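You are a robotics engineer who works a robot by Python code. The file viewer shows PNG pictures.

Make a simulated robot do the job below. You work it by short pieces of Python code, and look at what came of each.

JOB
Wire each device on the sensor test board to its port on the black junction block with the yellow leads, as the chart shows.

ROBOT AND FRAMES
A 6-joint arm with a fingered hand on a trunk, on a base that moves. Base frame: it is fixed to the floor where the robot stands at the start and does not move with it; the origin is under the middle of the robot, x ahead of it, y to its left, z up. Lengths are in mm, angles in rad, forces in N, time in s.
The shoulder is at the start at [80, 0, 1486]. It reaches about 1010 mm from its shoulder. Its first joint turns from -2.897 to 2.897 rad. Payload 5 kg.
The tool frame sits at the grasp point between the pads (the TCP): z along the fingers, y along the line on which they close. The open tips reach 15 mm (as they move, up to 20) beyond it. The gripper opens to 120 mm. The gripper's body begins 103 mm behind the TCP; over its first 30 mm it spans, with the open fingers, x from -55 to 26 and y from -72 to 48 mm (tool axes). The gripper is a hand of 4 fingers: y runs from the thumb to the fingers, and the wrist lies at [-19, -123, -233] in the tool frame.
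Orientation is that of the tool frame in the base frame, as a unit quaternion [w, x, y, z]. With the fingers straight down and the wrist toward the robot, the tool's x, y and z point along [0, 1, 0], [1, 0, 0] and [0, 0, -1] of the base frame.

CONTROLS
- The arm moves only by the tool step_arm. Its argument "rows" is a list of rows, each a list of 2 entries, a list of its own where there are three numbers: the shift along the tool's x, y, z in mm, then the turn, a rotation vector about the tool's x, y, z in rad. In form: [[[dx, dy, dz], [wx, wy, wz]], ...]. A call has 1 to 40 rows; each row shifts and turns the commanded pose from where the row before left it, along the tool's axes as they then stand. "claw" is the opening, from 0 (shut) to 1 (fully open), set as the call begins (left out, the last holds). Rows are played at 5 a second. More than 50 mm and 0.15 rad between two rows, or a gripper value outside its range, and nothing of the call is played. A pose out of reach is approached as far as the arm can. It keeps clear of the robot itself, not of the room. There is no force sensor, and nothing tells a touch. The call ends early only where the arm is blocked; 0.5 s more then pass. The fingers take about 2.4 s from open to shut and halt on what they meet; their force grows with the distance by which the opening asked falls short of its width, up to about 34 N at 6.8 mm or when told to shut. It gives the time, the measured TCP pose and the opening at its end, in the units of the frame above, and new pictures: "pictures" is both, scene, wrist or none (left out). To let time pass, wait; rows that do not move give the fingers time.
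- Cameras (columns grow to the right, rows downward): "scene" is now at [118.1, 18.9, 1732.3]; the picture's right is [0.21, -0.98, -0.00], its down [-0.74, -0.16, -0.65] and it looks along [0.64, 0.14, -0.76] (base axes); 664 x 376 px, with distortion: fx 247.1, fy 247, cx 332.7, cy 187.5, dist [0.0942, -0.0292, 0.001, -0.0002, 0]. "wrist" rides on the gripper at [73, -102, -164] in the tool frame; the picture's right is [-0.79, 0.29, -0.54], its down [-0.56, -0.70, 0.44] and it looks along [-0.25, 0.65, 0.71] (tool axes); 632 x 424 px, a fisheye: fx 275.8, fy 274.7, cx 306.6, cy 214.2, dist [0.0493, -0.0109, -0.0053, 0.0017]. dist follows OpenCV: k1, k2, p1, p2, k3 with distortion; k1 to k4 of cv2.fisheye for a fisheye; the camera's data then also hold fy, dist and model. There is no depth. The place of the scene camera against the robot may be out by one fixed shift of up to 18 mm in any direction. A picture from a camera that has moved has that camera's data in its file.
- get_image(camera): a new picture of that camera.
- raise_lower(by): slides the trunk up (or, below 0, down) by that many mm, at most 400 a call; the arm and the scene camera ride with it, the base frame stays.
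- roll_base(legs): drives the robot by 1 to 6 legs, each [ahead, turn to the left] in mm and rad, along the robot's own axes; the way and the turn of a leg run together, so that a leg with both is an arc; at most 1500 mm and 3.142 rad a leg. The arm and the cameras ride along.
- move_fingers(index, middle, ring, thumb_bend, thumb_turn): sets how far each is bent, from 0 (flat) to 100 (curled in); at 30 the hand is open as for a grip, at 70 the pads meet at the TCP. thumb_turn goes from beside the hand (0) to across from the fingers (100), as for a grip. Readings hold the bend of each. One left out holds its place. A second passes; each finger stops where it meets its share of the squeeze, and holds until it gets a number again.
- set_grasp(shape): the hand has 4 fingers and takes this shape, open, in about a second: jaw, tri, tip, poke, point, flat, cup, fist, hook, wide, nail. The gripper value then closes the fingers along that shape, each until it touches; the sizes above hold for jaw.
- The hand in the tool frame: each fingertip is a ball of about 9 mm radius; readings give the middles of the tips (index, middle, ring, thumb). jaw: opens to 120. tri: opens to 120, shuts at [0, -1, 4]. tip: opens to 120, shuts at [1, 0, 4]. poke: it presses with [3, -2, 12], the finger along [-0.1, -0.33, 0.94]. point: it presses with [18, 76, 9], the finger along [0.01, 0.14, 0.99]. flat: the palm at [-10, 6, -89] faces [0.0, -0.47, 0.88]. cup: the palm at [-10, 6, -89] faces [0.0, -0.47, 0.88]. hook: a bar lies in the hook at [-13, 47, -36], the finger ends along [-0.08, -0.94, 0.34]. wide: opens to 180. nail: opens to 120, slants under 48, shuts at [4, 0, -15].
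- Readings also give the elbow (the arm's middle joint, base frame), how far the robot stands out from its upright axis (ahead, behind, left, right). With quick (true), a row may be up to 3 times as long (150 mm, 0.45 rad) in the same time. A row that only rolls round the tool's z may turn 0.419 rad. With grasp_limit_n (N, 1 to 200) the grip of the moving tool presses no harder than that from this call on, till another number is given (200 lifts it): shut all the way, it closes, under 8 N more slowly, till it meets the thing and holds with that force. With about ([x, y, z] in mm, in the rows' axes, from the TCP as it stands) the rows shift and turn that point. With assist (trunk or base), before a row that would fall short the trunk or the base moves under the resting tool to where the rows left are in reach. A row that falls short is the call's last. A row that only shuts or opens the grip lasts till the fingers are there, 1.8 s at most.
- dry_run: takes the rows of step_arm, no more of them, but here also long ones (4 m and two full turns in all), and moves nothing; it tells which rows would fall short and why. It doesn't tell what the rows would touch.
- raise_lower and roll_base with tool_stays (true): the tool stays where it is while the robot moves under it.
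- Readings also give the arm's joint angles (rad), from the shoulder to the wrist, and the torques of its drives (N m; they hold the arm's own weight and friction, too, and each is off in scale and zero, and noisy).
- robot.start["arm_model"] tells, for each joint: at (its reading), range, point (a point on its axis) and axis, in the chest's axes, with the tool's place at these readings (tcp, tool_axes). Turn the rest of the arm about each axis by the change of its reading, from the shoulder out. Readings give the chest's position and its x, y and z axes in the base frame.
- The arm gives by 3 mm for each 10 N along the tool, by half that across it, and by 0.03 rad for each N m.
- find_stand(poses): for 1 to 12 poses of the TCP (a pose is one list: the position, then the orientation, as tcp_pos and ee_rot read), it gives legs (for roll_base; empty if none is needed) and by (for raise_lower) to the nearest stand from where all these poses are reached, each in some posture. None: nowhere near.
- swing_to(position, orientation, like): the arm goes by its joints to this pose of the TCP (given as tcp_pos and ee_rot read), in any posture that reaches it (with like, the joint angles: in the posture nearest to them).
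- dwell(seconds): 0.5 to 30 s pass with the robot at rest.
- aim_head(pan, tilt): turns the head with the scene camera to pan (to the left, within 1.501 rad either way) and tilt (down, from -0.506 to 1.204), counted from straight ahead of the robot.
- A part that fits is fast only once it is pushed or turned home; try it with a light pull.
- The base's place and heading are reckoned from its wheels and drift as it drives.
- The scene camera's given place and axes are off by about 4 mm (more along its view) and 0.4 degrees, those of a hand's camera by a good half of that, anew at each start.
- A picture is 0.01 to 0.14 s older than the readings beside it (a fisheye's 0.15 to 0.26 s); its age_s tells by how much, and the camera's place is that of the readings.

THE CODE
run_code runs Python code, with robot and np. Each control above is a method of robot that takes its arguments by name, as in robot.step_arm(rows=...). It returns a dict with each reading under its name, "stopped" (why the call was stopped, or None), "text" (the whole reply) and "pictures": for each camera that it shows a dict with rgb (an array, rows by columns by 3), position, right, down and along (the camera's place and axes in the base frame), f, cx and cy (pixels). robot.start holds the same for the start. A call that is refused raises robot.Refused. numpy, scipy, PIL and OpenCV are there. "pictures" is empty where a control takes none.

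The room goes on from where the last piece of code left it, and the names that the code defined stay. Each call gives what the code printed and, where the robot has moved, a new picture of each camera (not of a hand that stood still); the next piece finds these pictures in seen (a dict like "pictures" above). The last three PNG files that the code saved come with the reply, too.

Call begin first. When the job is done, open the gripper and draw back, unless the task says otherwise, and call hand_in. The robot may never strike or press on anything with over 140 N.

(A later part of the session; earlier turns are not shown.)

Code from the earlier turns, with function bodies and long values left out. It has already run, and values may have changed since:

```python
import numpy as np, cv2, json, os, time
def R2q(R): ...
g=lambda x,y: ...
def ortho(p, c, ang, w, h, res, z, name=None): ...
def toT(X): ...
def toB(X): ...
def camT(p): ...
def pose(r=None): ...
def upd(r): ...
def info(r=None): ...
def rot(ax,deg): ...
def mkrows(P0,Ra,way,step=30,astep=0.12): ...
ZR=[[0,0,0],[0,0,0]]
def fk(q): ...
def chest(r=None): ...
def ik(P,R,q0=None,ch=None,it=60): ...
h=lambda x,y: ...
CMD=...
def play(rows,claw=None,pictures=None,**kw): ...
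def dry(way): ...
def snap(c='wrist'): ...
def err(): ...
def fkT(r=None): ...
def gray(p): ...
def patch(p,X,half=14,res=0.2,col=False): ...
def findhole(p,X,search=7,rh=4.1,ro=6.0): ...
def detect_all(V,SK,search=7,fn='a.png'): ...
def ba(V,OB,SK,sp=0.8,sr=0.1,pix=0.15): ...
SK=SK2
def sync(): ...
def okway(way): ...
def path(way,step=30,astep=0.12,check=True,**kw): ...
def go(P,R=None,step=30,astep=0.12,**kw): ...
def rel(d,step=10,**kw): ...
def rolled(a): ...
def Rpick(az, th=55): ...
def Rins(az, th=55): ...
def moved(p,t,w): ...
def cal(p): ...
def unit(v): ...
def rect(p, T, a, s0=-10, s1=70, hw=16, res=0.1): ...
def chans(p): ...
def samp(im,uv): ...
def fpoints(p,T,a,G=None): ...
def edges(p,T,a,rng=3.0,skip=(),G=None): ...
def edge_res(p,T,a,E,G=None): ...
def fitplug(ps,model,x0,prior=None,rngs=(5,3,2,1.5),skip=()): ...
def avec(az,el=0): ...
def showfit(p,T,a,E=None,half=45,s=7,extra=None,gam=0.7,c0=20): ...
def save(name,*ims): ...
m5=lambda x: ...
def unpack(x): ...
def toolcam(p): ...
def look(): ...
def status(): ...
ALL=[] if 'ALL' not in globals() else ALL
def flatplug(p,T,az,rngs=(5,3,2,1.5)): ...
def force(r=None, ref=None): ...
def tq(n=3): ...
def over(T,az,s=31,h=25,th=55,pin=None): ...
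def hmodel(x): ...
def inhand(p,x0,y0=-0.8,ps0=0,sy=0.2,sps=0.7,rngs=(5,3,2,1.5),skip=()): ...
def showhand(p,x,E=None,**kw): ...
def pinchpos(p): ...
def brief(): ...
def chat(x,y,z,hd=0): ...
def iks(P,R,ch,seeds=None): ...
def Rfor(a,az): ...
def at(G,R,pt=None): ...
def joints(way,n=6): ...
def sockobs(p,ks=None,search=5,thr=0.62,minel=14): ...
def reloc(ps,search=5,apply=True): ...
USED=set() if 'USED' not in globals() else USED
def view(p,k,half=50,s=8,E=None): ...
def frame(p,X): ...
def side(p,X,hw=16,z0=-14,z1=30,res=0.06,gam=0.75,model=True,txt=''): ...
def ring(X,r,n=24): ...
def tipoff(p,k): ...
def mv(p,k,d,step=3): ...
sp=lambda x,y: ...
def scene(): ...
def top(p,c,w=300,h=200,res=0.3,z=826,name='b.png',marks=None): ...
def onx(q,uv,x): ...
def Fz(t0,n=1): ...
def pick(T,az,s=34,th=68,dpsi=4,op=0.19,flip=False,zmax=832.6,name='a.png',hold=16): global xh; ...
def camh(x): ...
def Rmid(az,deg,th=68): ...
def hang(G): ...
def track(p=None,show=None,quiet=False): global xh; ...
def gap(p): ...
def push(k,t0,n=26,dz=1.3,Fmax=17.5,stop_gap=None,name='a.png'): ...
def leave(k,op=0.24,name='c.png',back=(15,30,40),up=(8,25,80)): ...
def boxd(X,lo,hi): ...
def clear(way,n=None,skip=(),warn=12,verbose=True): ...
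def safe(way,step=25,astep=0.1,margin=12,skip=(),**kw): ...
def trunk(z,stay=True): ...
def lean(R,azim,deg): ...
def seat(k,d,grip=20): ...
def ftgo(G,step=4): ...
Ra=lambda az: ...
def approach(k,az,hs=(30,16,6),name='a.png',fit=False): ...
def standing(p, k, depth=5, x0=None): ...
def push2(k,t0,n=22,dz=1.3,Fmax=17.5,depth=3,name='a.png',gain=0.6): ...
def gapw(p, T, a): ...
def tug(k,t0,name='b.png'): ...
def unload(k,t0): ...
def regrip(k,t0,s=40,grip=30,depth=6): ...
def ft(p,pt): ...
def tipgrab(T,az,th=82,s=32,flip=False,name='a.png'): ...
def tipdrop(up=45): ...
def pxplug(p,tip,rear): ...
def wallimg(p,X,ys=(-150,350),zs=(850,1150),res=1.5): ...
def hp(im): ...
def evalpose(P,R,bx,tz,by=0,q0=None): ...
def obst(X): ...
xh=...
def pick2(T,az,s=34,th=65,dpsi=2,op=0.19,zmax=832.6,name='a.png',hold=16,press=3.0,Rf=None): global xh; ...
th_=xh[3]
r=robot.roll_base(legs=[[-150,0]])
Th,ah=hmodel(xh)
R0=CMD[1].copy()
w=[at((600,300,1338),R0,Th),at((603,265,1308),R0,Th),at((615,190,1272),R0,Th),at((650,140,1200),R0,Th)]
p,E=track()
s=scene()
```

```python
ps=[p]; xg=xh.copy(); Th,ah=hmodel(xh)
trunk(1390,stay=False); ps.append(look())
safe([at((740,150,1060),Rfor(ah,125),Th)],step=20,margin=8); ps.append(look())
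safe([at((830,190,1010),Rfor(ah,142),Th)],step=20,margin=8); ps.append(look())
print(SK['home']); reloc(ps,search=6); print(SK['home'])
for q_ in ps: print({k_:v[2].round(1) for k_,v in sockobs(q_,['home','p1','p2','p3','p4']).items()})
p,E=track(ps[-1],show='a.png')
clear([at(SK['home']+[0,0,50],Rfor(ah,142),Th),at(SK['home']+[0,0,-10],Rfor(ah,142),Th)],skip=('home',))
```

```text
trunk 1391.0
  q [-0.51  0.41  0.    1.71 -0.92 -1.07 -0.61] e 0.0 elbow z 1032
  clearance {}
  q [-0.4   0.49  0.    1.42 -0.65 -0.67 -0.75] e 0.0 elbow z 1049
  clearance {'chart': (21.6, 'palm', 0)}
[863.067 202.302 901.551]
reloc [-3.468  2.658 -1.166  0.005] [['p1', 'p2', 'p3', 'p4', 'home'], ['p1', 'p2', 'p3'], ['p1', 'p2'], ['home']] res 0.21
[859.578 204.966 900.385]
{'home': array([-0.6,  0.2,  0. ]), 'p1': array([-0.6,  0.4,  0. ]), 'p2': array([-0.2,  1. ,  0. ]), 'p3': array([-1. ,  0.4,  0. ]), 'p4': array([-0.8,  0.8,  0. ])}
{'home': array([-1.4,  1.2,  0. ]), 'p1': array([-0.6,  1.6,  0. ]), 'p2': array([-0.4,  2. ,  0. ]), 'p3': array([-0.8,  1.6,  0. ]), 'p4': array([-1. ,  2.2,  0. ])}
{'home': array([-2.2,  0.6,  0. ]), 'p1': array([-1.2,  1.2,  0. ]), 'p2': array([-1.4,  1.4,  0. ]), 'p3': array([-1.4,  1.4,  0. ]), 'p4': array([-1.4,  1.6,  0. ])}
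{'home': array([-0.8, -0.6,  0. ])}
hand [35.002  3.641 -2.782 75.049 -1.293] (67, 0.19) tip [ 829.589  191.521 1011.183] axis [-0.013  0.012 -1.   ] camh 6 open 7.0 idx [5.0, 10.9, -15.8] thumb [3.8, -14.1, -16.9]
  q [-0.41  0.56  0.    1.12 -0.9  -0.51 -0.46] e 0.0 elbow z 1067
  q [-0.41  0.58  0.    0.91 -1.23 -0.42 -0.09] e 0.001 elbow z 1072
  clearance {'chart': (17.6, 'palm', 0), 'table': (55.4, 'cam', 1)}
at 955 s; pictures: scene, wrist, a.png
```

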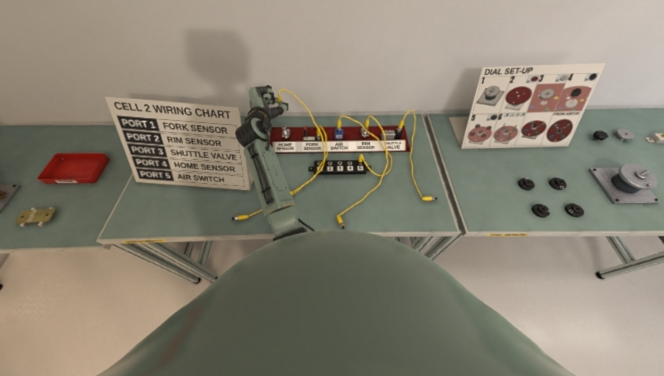

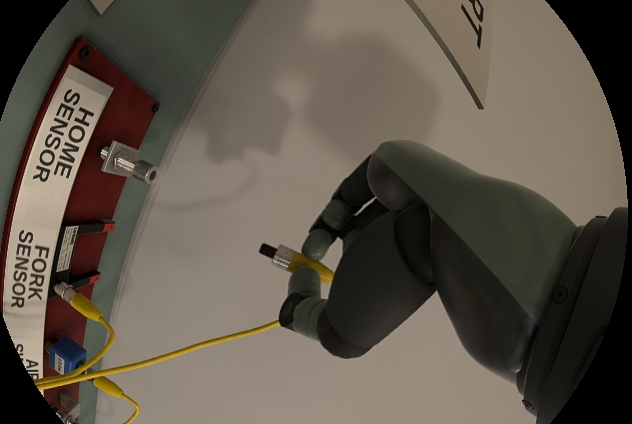

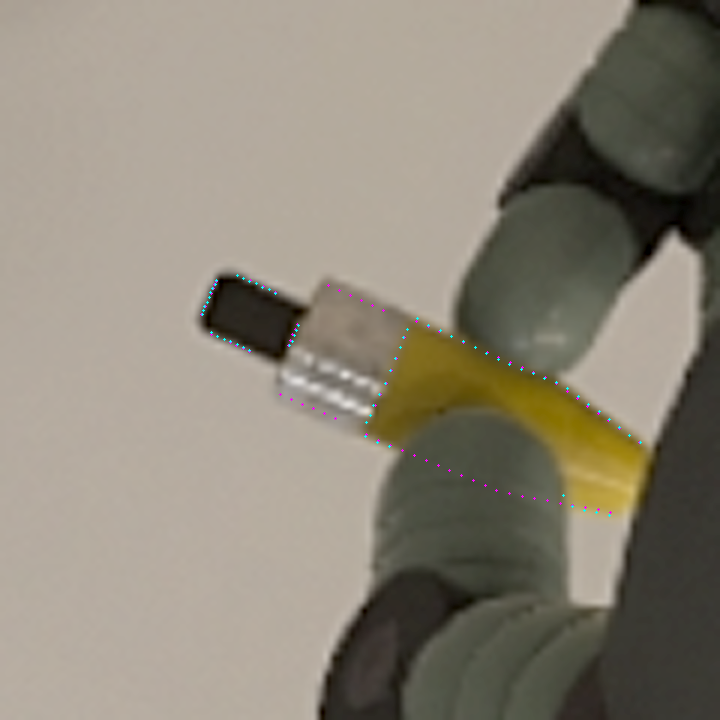

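```python
for k_ in SK: SK[k_]=SK[k_]+[-0.9,0.8,0]
k='home'; Th,ah=hmodel(xh)
safe([at(SK[k]+[-5,-5,90],Rfor(ah,145),Th),at(SK[k]+[0,0,48],Rfor(ah,145),Th)],step=15,margin=8,skip=(k,))
p,E=track(show='b.png'); print(sockobs(p,['home'],minel=8))
p=approach(k,145)
```

```text
q [-0.39  0.52  0.    1.29 -0.67 -0.54 -0.74] e 0.0 elbow z 1058
  q [-0.39  0.54  0.    1.14 -0.84 -0.45 -0.54] e 0.0 elbow z 1060
  clearance {'chart': (17.0, 'palm', 0)}
hand [34.862  2.527 -3.969 74.378 -2.028] (67, 0.13) tip [856.672 203.916 949.204] axis [-0.001 -0.017 -1.   ] camh 6 open 7.4 idx [5.0, 10.9, -15.8] thumb [3.5, -16.6, -16.8]
{}
   off [ 0.078 -2.431 30.803] [-0.001 -0.083] mean [ 0.039 -1.216 30.402] open 7.4 idx [5.0, 10.9, -15.8] thumb [3.5, -16.6, -16.8]
   off [ 0.994 -0.384 16.186] [-0.109 -0.087] mean [ 0.331 -0.128 16.062] open 7.4 idx [5.0, 10.9, -15.8] thumb [3.5, -16.6, -16.8]
   off [-0.8   -0.194  6.91 ] [ 0.038 -0.004] mean [-0.2   -0.048  6.227] open 7.4 idx [5.0, 10.9, -15.8] thumb [3.5, -16.6, -16.8]
at 961 s; pictures: scene, wrist, b.png, a.png
```

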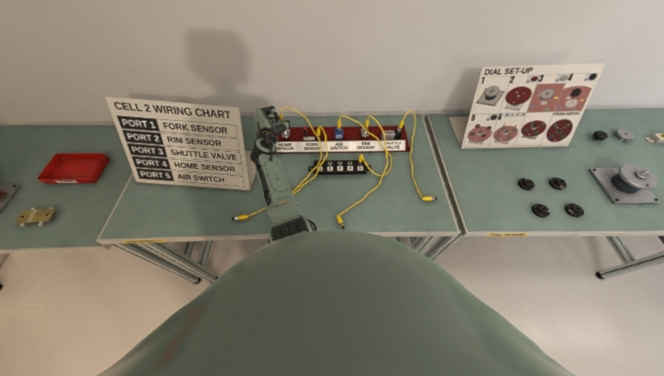

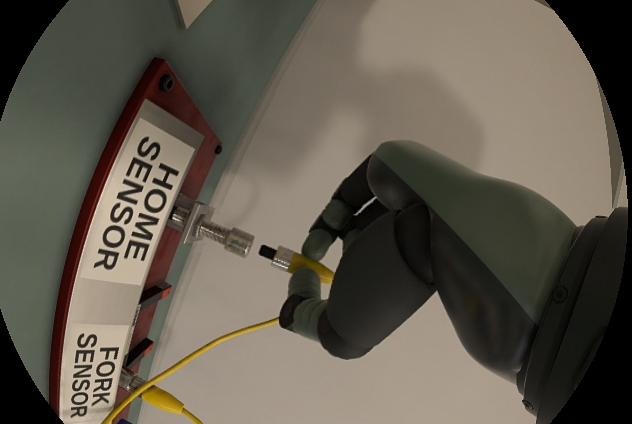

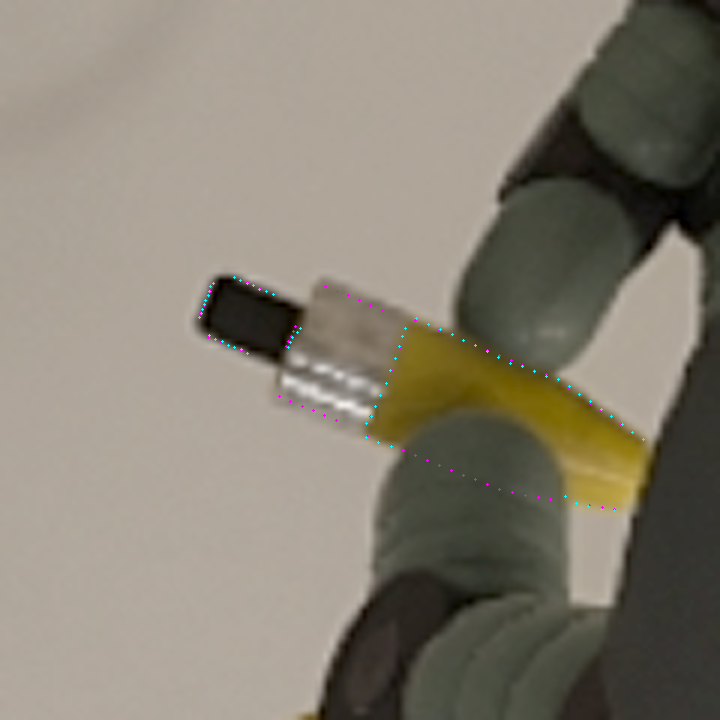

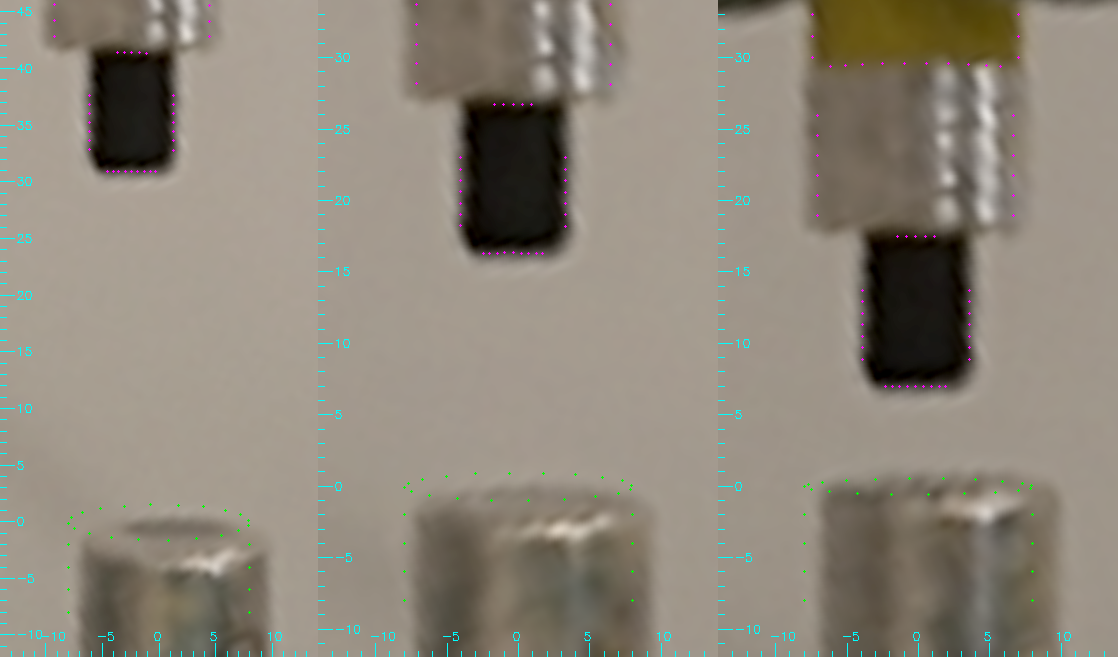

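```python
er,el=frame(p,SK[k]); SK[k]=SK[k]+1.4*el+0.9*er+[0,0,-0.9]
mv(p,k,[1.1,1.45,-3.0]); mv(p,k,[0,0,-1.2]); t0=tq(3); p=look(); print(tipoff(p,k))
save('a.png',side(p,SK[k],z0=-12,z1=24,res=0.06,hw=14,gam=0.6))
```

```text
(array([ 0.125, -2.101,  2.653]), array([-0.095,  0.008]))
at 964 s; pictures: scene, wrist, a.png
```

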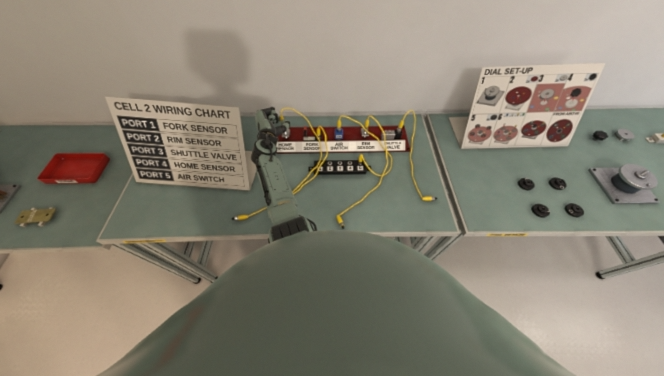

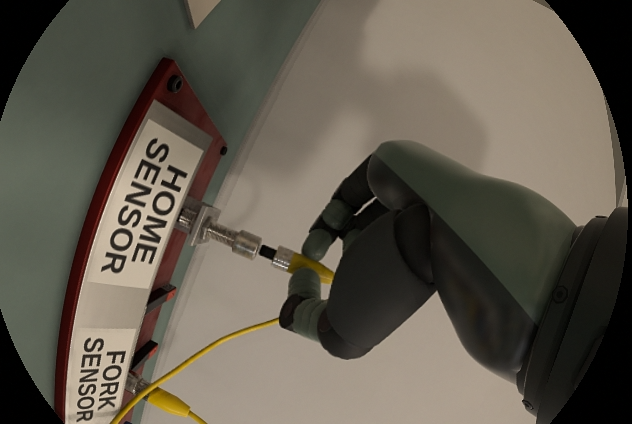

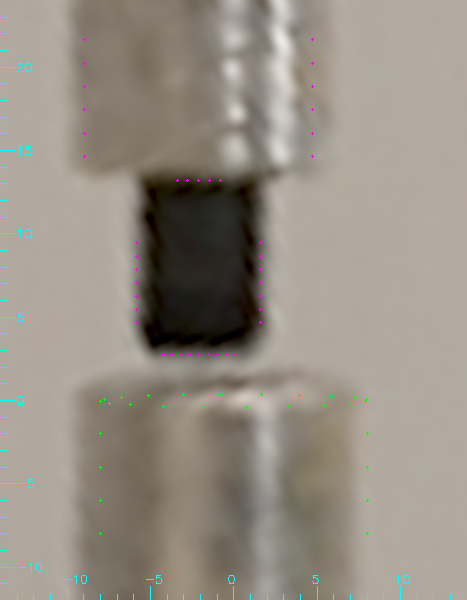

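```python
mv(p,k,[0,0.95,0]); mv(p,k,[0,0,-0.6]); t0=tq(3); p=look(); print(tipoff(p,k))
save('a.png',side(p,SK[k],z0=-12,z1=24,res=0.06,hw=14,gam=0.6))
```

```text
(array([-1.617,  1.236,  2.489]), array([-0.104,  0.025]))
at 967 s; pictures: scene, wrist, a.png
```

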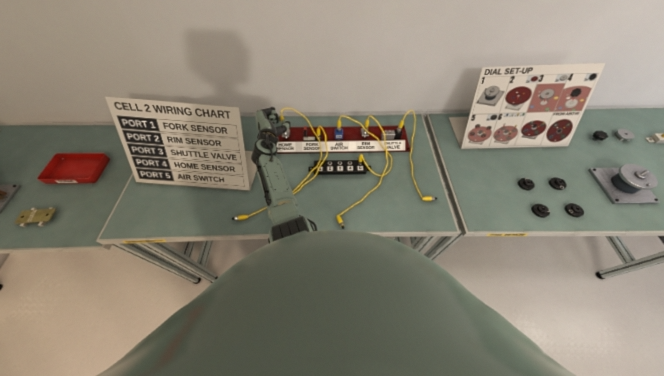

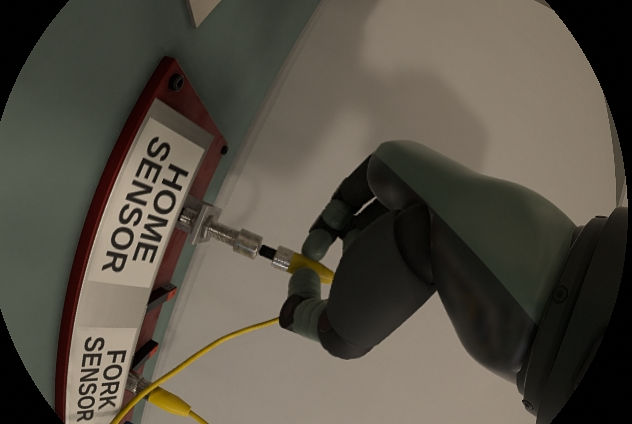

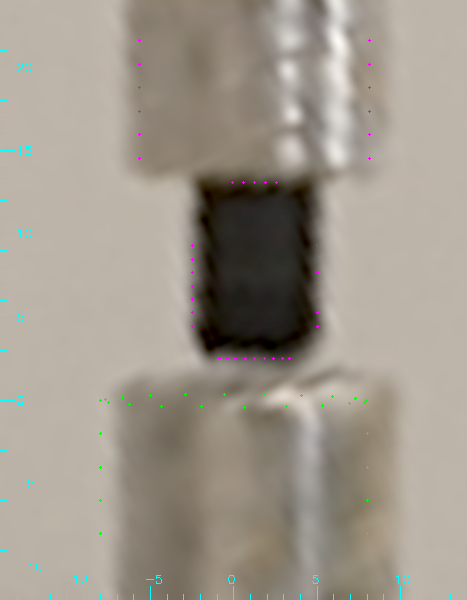

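```python
SK[k]=SK[k]+[0,0,0.6]
push(k,t0,stop_gap=7.5,n=8)
```

```text
0 [-0.8  0.6 -0.3] F [ 0.6 -0.   0. ] gap 10.2 7.4
1 [-0.3  1.  -0.8] F [-0.7  0.3  1.5] gap 9.8 7.5
2 [-0.4  0.9 -1.6] F [-0.   0.1  1.9] gap 9.4 7.4
3 [-0.5  0.7 -2.5] F [ 1.4 -0.5  2.3] gap 8.7 7.3
4 [-0.6  0.7 -3. ] F [-0.3  0.5  3.9] gap 7.9 6.8
5 [-1.4 -1.  -4.9] F [0.9 0.3 3.4] gap 7.8 6.4
6 [-0.8 -0.7 -4.6] F [0.5 0.1 4.5] gap 6.5 6.3
at 970 s; pictures: scene, wrist, a.png
```

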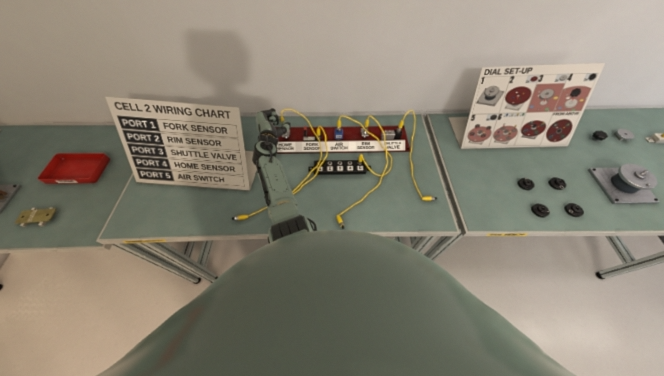

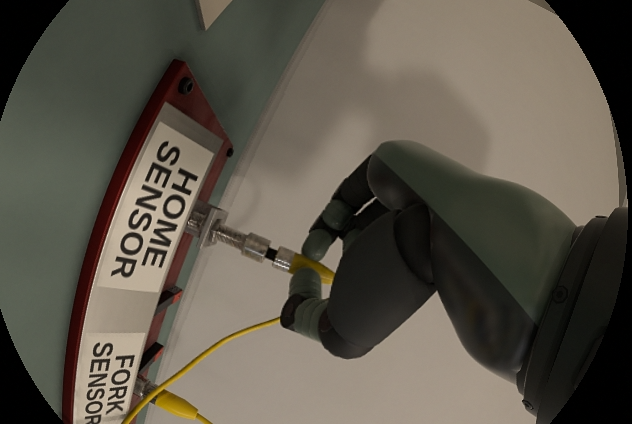

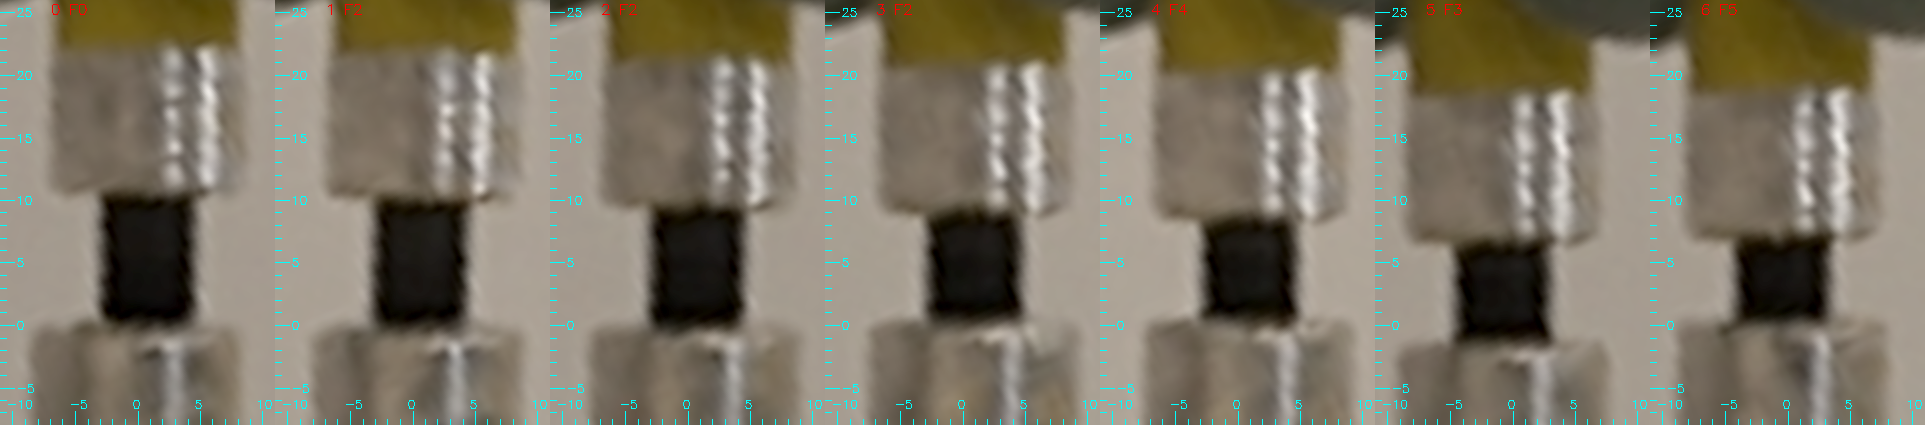

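```python
play([ZR]*2,claw=0.0,grasp_limit_n=20)
done=push2(k,t0,n=4,Fmax=14.5,depth=4,gain=0.4); print(done,brief())
```

```text
0 F [-0.   0.4  4.7] depth 4.6 gap 5.2 tilt -0.0  grip at 33.2 range -2.8 (48, 0.11) 6.3
1 F [0.  0.8 6.1] depth 4.9 gap 5.2 tilt -0.2  grip at 33.3 range -2.9 (49, 0.18) 6.3
2 F [-1.4  1.1  7.9] depth 4.5 gap 5.1 tilt 0.6  grip at 33.1 range -3.0 (48, 0.16) 6.3
3 F [0.5 0.9 8.3] depth 4.5 gap 4.8 tilt 1.1  grip at 32.8 range -3.5 (47, 0.14) 6.3
False open 6.3 idx [5.0, 10.9, -15.8] thumb [2.6, -15.1, -16.5]
at 973 s; pictures: scene, wrist, a.png
```

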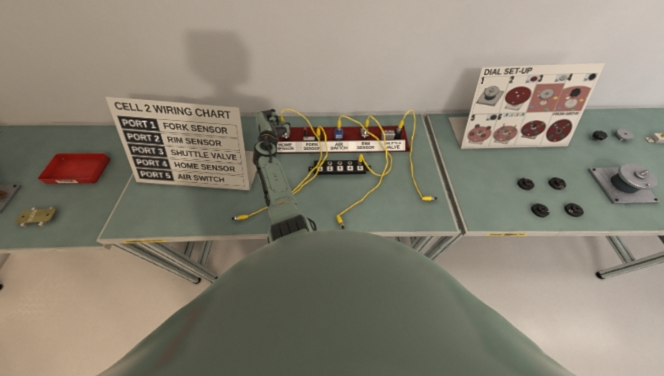

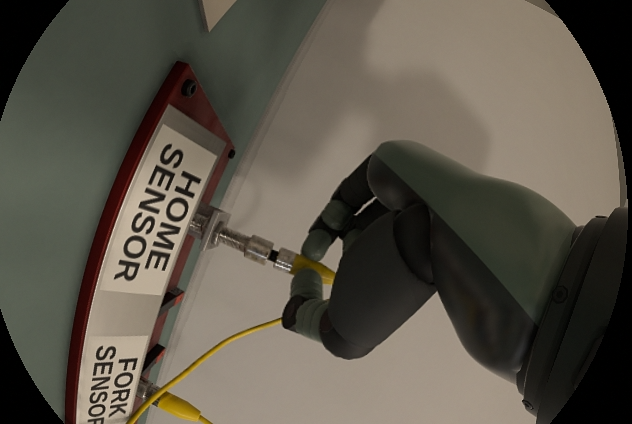

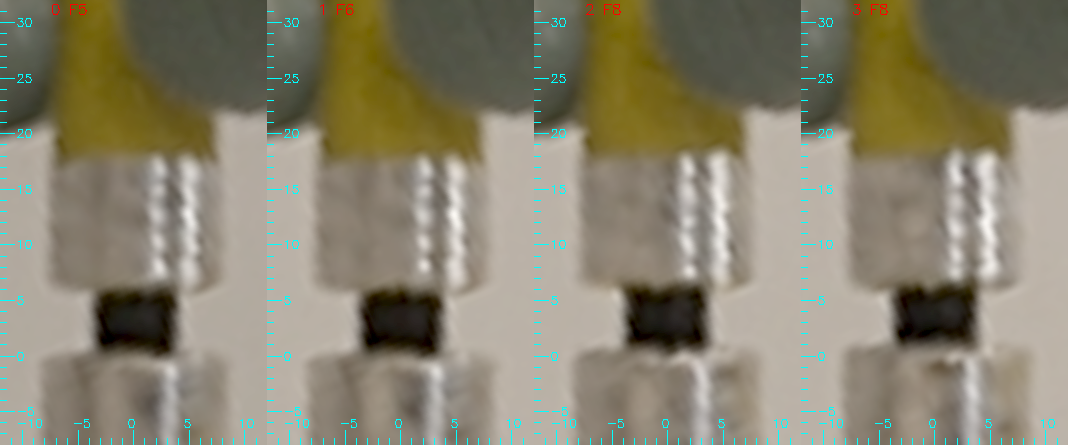

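```python
done=push2(k,t0,n=9,Fmax=16,depth=4.6,gain=0.4); print(done,brief())
```

```text
0 F [-1.2  1.2 10.8] depth 5.0 gap 4.7 tilt 0.8  grip at 32.6 range -2.4 (46, 0.22) 6.0
1 F [ 1.9  0.5 10.5] depth 5.6 gap 4.5 tilt 0.6  grip at 32.2 range -2.7 (41, 0.22) 6.0
2 F [0.3 0.7 8.7] depth 7.2 gap 3.1 tilt 2.6  grip at 31.4 range -1.7 (36, 0.21) 6.1
3 F [0.3 0.3 8.6] depth 8.0 gap 1.7 tilt 1.7  grip at 31.2 range -2.7 (37, 0.29) 6.1
4 F [-1.3  0.6 10.2] depth 10.0 gap 1.2 tilt 0.1  grip at 27.2 range -1.5 (23, 0.17) 6.6
5 F [-0.9  0.6 11.5] depth 10.5 gap 0.0 tilt 0.8  grip at 31.5 range -1.5 (30, 0.11) 6.7
True open 6.7 idx [5.0, 10.9, -15.8] thumb [2.6, -15.1, -16.5]
at 975 s; pictures: scene, wrist, a.png
```

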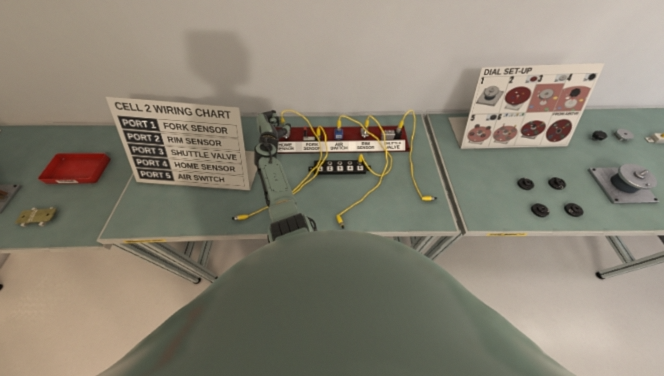

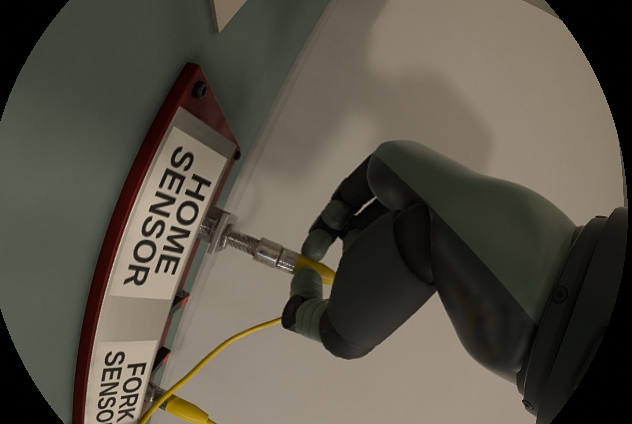

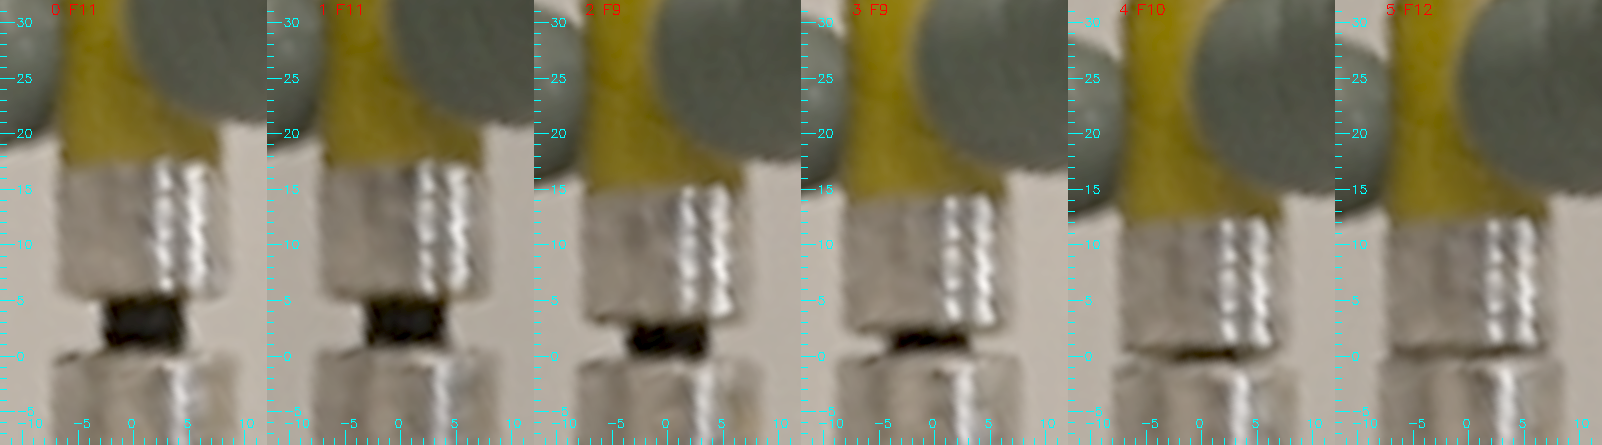

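```python
fr=[]
for i in range(3):
    mv(ALL[-1],k,[0,0,-1.1]); F=Fz(t0,2); p=look(); print(F,brief()); fr.append(side(p,SK[k],hw=12,z0=-8,z1=22,res=0.06,model=None,txt='F%.0f'%F[2],gam=0.6))
    if F[2]>14.5: break
save('a.png',*fr)
ok=tug(k,t0); print(ok)
```

```text
[ 1.057 -0.12  10.366] open 7.0 idx [10.0, 10.2, -14.6] thumb [3.0, -15.5, -17.8]
[-0.593 -1.53  10.91 ] open 6.6 idx [6.4, 10.9, -14.6] thumb [5.3, -16.1, -15.9]
[-2.263 -2.023 12.441] open 6.6 idx [6.4, 10.9, -14.6] thumb [3.9, -15.7, -16.1]
tug F 5.8 gap 0.0 depth 10.1
tug F 2.8 gap 0.0 depth 9.8
tug F 0.2 gap 0.0 depth 10.2
tug F -2.1 gap 0.0 depth 10.3
tug F -1.9 gap 0.0 depth 9.8
tug F -1.4 gap 0.4 depth 7.4
tug F -4.7 gap 1.3 depth 8.6
True
at 983 s; pictures: scene, wrist, a.png, b.png
```

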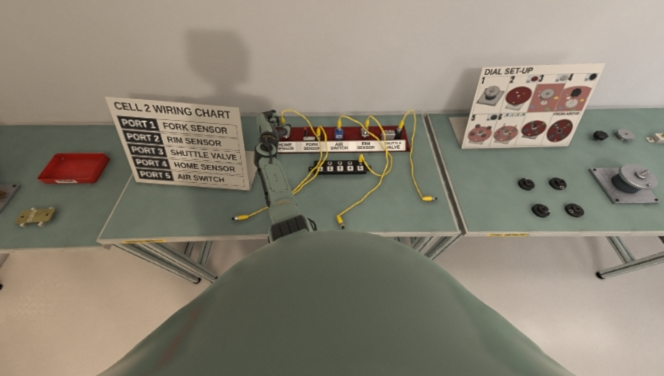

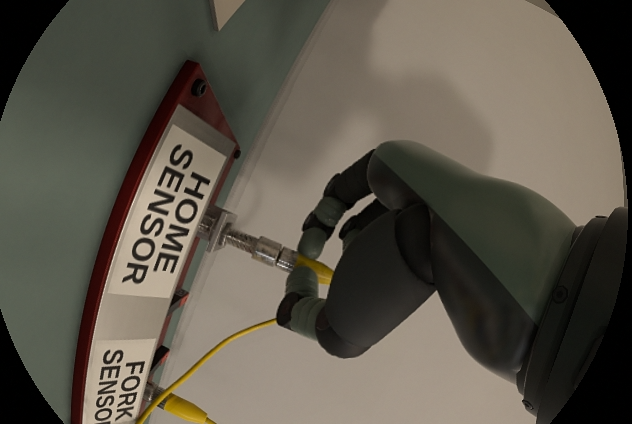

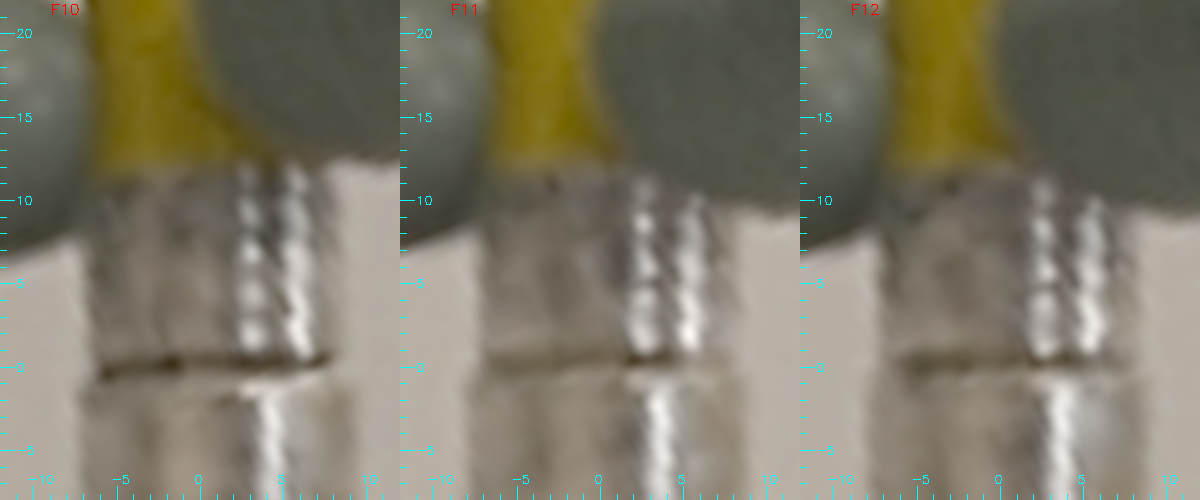

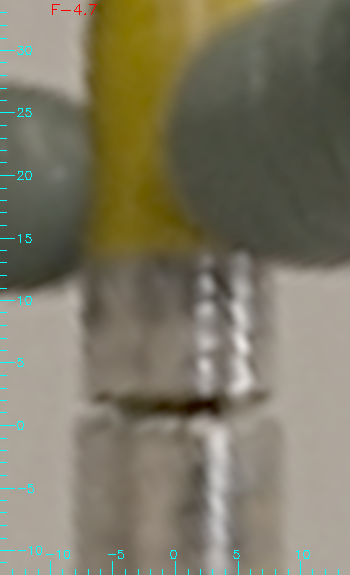

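```python
p=look(); i0=side(p,SK[k],hw=12,z0=-8,z1=22,res=0.06,model=None,txt='before',gam=0.6)
t0=regrip(k,t0,depth=9.5)
fr=[i0,side(look(),SK[k],hw=12,z0=-8,z1=22,res=0.06,model=None,txt='regripped',gam=0.6)]
for i in range(14):
    mv(ALL[-1],k,[0,0,-1.3]); F=force(ref=t0); p=look(); print(F,brief()); fr.append(side(p,SK[k],hw=12,z0=-8,z1=22,res=0.06,model=None,txt='F%.0f'%F[2],gam=0.6))
    if F[2]>18: break
save('a.png',fr[0],fr[1],fr[4],fr[-3],fr[-1])
```

```text
unloaded [ 3.424  0.213 -2.754]
[ 0.474  7.451 -2.15  -0.745  0.025] (52, 0.2) [  3.623  -3.613 -17.232]
[ 0.43   7.06  -0.667 -0.931  0.021] (53, 0.27) [  3.536  -2.215 -15.856]
open 7.4 idx [5.7, 11.0, -15.1] thumb [2.9, -15.7, -16.7] [2.832 1.325 0.142] [ 0.206  8.741  1.095 -1.402  0.018]
[4.198 2.179 2.194] open 7.5 idx [5.7, 11.0, -15.1] thumb [2.9, -15.7, -16.7]
[2.631 1.246 4.013] open 7.4 idx [5.7, 11.0, -15.1] thumb [2.3, -16.3, -16.1]
[3.903 1.739 6.305] open 7.4 idx [5.7, 11.0, -15.1] thumb [1.6, -15.0, -16.9]
[2.764 1.647 6.656] open 7.4 idx [5.7, 11.0, -15.1] thumb [1.6, -15.0, -16.9]
[5.604 2.768 7.54 ] open 7.2 idx [5.7, 11.0, -15.1] thumb [1.6, -15.0, -16.9]
[4.589 2.581 9.697] open 7.3 idx [5.7, 11.0, -15.1] thumb [1.6, -15.0, -16.9]
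[ 4.715  1.985 12.229] open 7.3 idx [5.7, 11.0, -15.1] thumb [1.6, -15.0, -16.9]
[ 2.834  1.635 12.93 ] open 7.6 idx [5.7, 11.0, -15.1] thumb [1.6, -15.0, -16.9]
[ 4.453  2.052 15.272] open 7.6 idx [4.3, 11.1, -15.2] thumb [1.6, -15.0, -16.9]
[ 6.036  2.439 13.284] open 7.6 idx [4.3, 11.1, -15.2] thumb [-0.3, -14.9, -18.0]
[ 4.185  2.124 14.795] open 7.6 idx [4.3, 11.1, -15.2] thumb [-0.3, -14.9, -18.0]
!!! off by [ 1.7    3.145 11.85 ] time_s: 996.6
tcp_pos: [1023.1, 342.6, 927.0]
ee_rot: [0.602, 0.115, 0.788, -0.056]
opening: 7.8
shape: nail
bend: [75.0, 100.0, 100.0, 48.0, 100.0]
fingertips: [[6.1, 10.8, -14.4], [-11.0, -2.7, -69.7], [-33.0, -4.6, -76.9], [-0.3, -15.1, -17.7]]
joint angles: [-0.38, 0.576, 0.0, 0.895, -1.278, -0.
Traceback (most recent call last):
  File "code151", line 5, in <module>
    mv(ALL[-1],k,[0,0,-1.3]); F=force(ref=t0); p=look(); print(F,brief()); fr.append(side(p,SK[k],hw=12,z0=-8,z1=22,res=0.06,model=None,txt='F%.0f'%F[2],gam=0.6))
    ~~^^^^^^^^^^^^^^^^^^^^^^
RuntimeError: move fell short
at 997 s; pictures: scene, wrist
```

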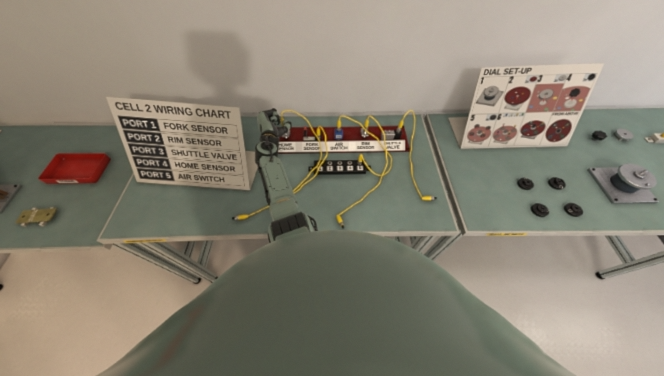

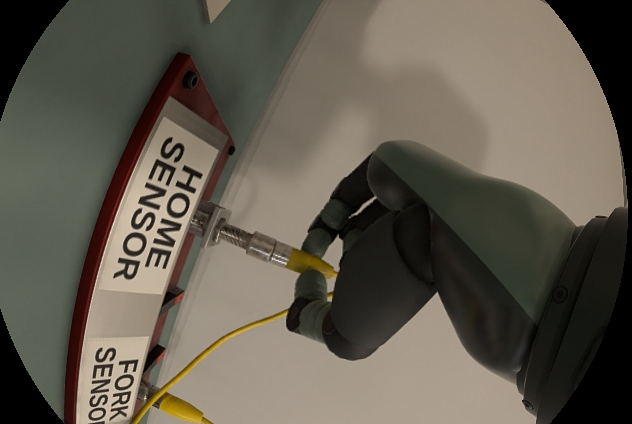

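```python
p=look(); print(force(ref=t0),len(fr))
fr.append(side(p,SK[k],hw=12,z0=-8,z1=22,res=0.06,model=None,txt='now',gam=0.6))
save('a.png',*[f[:,60:340] for f in (fr[0],fr[1],fr[3],fr[5],fr[7],fr[-3],fr[-1])])
```

```text
[ 3.553  1.441 16.383] 13
at 997 s; pictures: a.png
```

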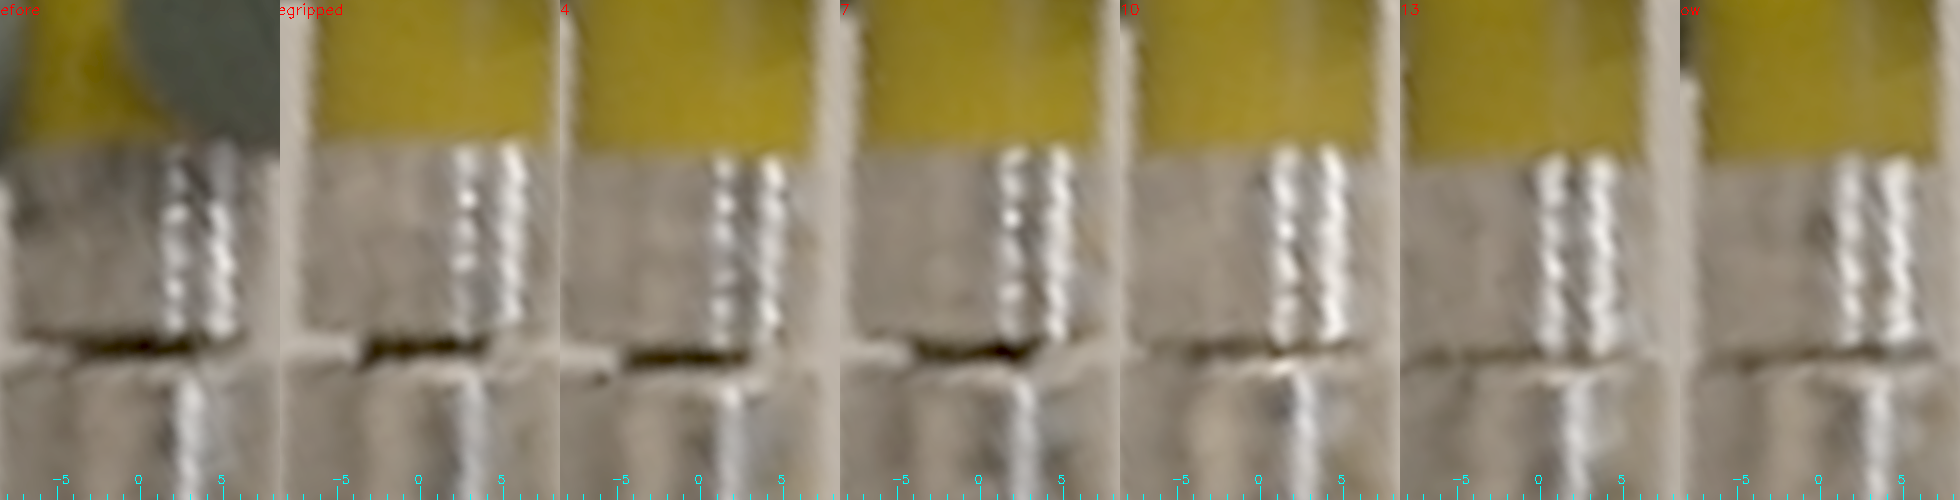

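```python
fr=[]
for d in (3,3,3,2,1.3,1.3,1.3,1.3,1.3,1.3,1.3,1.3):
    mv(ALL[-1],k,[0,0,d]); F=Fz(t0,2); p=look(); print(F,(pose()[0]-CMD[0]).round(1),brief()); fr.append(side(p,SK[k],hw=12,z0=-8,z1=22,res=0.06,model=None,txt='   F%.0f'%F[2],gam=0.6))
    if F[2]<-4.5: break
save('a.png',*[f[:,60:340] for f in fr[-7:]])
```

```text
[ 5.365  2.141 11.496] [1.5 3.3 8.9] open 7.8 idx [6.1, 10.8, -14.4] thumb [-0.3, -15.1, -17.7]
[4.5   2.47  8.382] [1.6 3.2 6.3] open 7.7 idx [6.1, 10.8, -14.4] thumb [-0.7, -15.8, -18.9]
[5.367 2.835 4.044] [0.7 4.5 2.6] open 7.7 idx [6.1, 10.8, -14.4] thumb [-0.7, -15.8, -18.9]
[6.05  2.655 1.698] [-1.1  3.4  0.5] open 7.5 idx [6.1, 10.8, -14.4] thumb [-0.7, -15.8, -18.9]
[5.746 3.164 0.529] [-0.3  2.9  0.1] open 7.5 idx [6.1, 10.8, -14.4] thumb [0.4, -14.5, -17.7]
[ 6.855  3.32  -0.311] [ 0.6  1.9 -1.1] open 7.2 idx [6.4, 11.8, -15.0] thumb [0.4, -14.5, -17.7]
[ 5.86   3.436 -3.12 ] [ 0.5  1.6 -2.1] open 7.2 idx [6.4, 11.8, -15.0] thumb [0.4, -14.5, -17.7]
[ 0.39   1.408 -4.802] [ 0.3  1.6 -3.6] open 7.0 idx [5.4, 11.1, -14.2] thumb [1.2, -15.0, -16.6]
at 1004 s; pictures: scene, wrist, a.png
```

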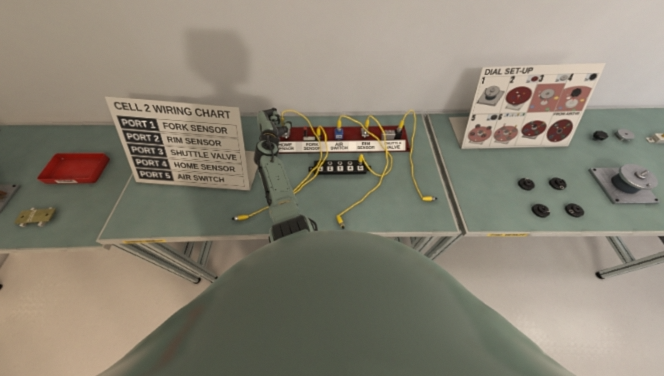

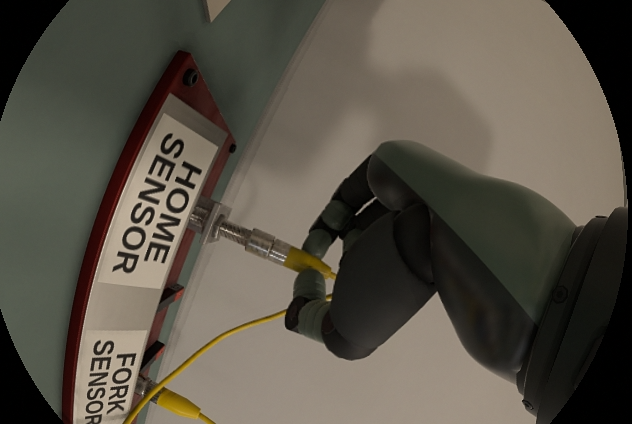

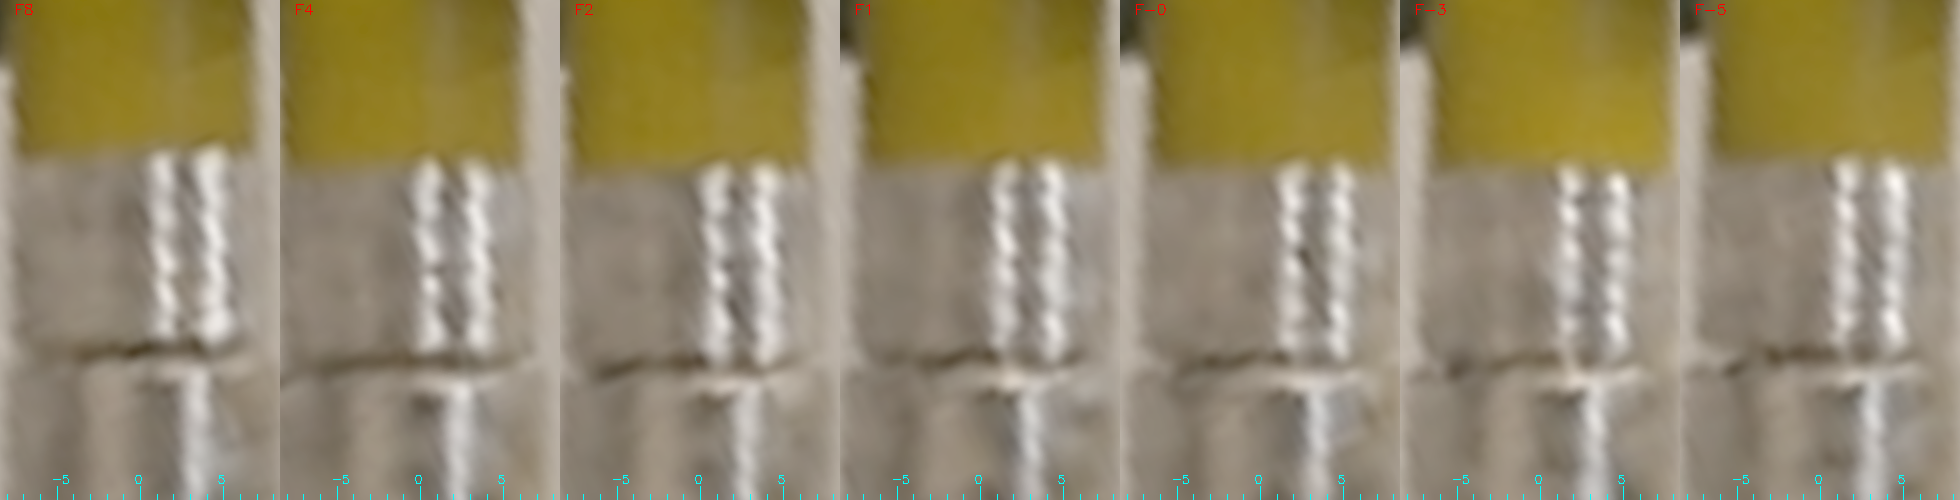

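```python
def rehome(k,t0,Fmax=12,n=10):
    for i in range(n):
        F=force(ref=t0); e=(pose()[0]-CMD[0])[2]
        if F[2]>Fmax or e>9.5: break
        mv(ALL[-1],k,[0,0,-float(np.clip((Fmax+1-F[2])/2.2,1.0,min(3.5,max(1.0,10.3-e))))])
    p=look(); im=side(p,SK[k],hw=12,z0=-8,z1=22,res=0.06,model=None,txt='   F%.0f'%F[2],gam=0.6); print('pressed',F,e)
    e=pose()[0]-CMD[0]; rel([0,0,e[2]-1.2],step=3); print('rest',force(ref=t0),(pose()[0]-CMD[0]).round(1)); return im
im=rehome(k,t0); save('a.png',im)
u=CMD[1][:,2].copy(); u[2]=0; u=unit(u); P=CMD[0].copy()
print(clear([(P-15*u+[0,0,3],None),(P-35*u+[0,0,5],None),(P-60*u+[-20,-50,50],None)],skip=('home',)))
```

```text
pressed [ 5.211  2.63  10.276] 9.513204616214693
rest [7.11  5.372 0.422] [0.9 3.2 2.6]
  q [-0.4   0.53  0.    0.99 -1.17 -0.36 -0.17] e 0.0 elbow z 1060
  q [-0.43  0.49  0.    1.05 -1.13 -0.4  -0.21] e 0.0 elbow z 1052
  q [-0.4   0.34  0.    1.42 -0.73 -0.51 -0.65] e 0.0 elbow z 1021
  clearance {'chart': (17.9, 'palm2', 1), 'table': (52.3, 'cam', 0)}
17.9
at 1008 s; pictures: scene, wrist, a.png
```

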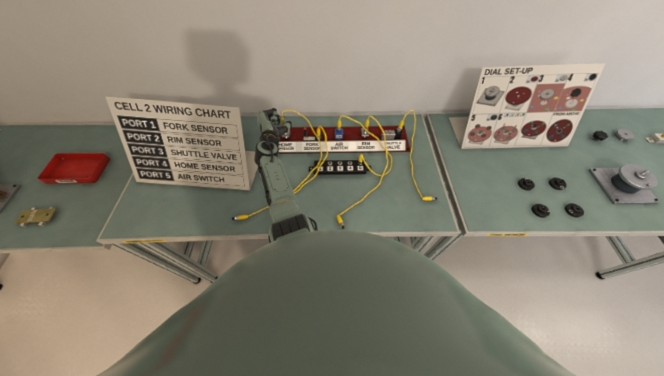

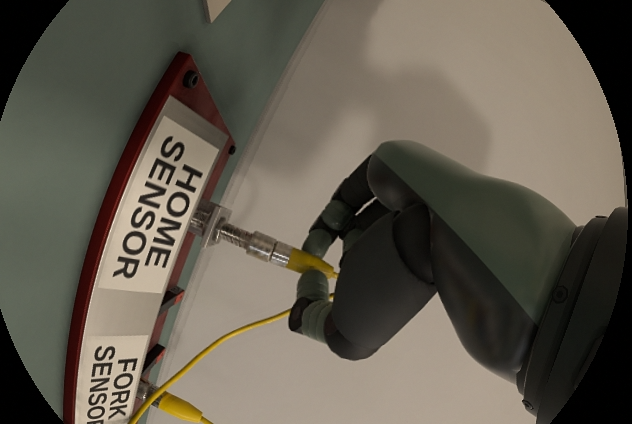

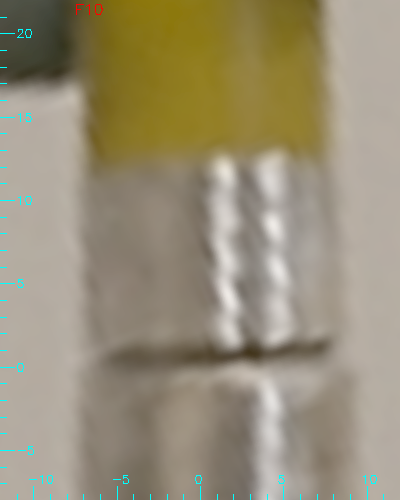

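```python
USED.add(k); play([ZR]*3,claw=0.24); ims=[]
for d,st in ((-15*u+[0,0,2],5),(-20*u+[0,0,2],8)):
    rel(d,step=st); ims.append(side(look(),SK[k],hw=25,z0=-15,z1=50,res=0.11,model=None))
safe([(CMD[0]+[-45,-15,15],None),(CMD[0]+[-90,-45,50],None)],step=12,margin=8); ims.append(side(look(),SK[k],hw=25,z0=-15,z1=50,res=0.11,model=None)); save('c.png',*ims)
safe([at((680,180,980),Rmid(115,45,65)),at((620,170,930),Rpick(104,65))],step=20,margin=8)
p=look(); s=scene(); top(s,(680,50),w=900,h=540,res=1.1,z=826)
```

```text
q [-0.44  0.35  0.    1.32 -0.91 -0.48 -0.44] e 0.0 elbow z 1023
  q [-0.42  0.22  0.    1.61 -0.69 -0.58 -0.7 ] e 0.0 elbow z 1003
  clearance {'chart': (12.4, 'palm', 0), 'home': (40.4, 'ipip', 0)}
  q [-0.36  0.41  0.    1.76 -0.23 -1.48 -0.25] e 0.0 elbow z 1033
  q [-0.07  0.22  0.    1.8   0.46 -1.4   0.04] e 0.0 elbow z 1003
  clearance {'chart': (50.2, 'palm', 0)}
at 1019 s; pictures: scene, wrist, c.png, b.png
```

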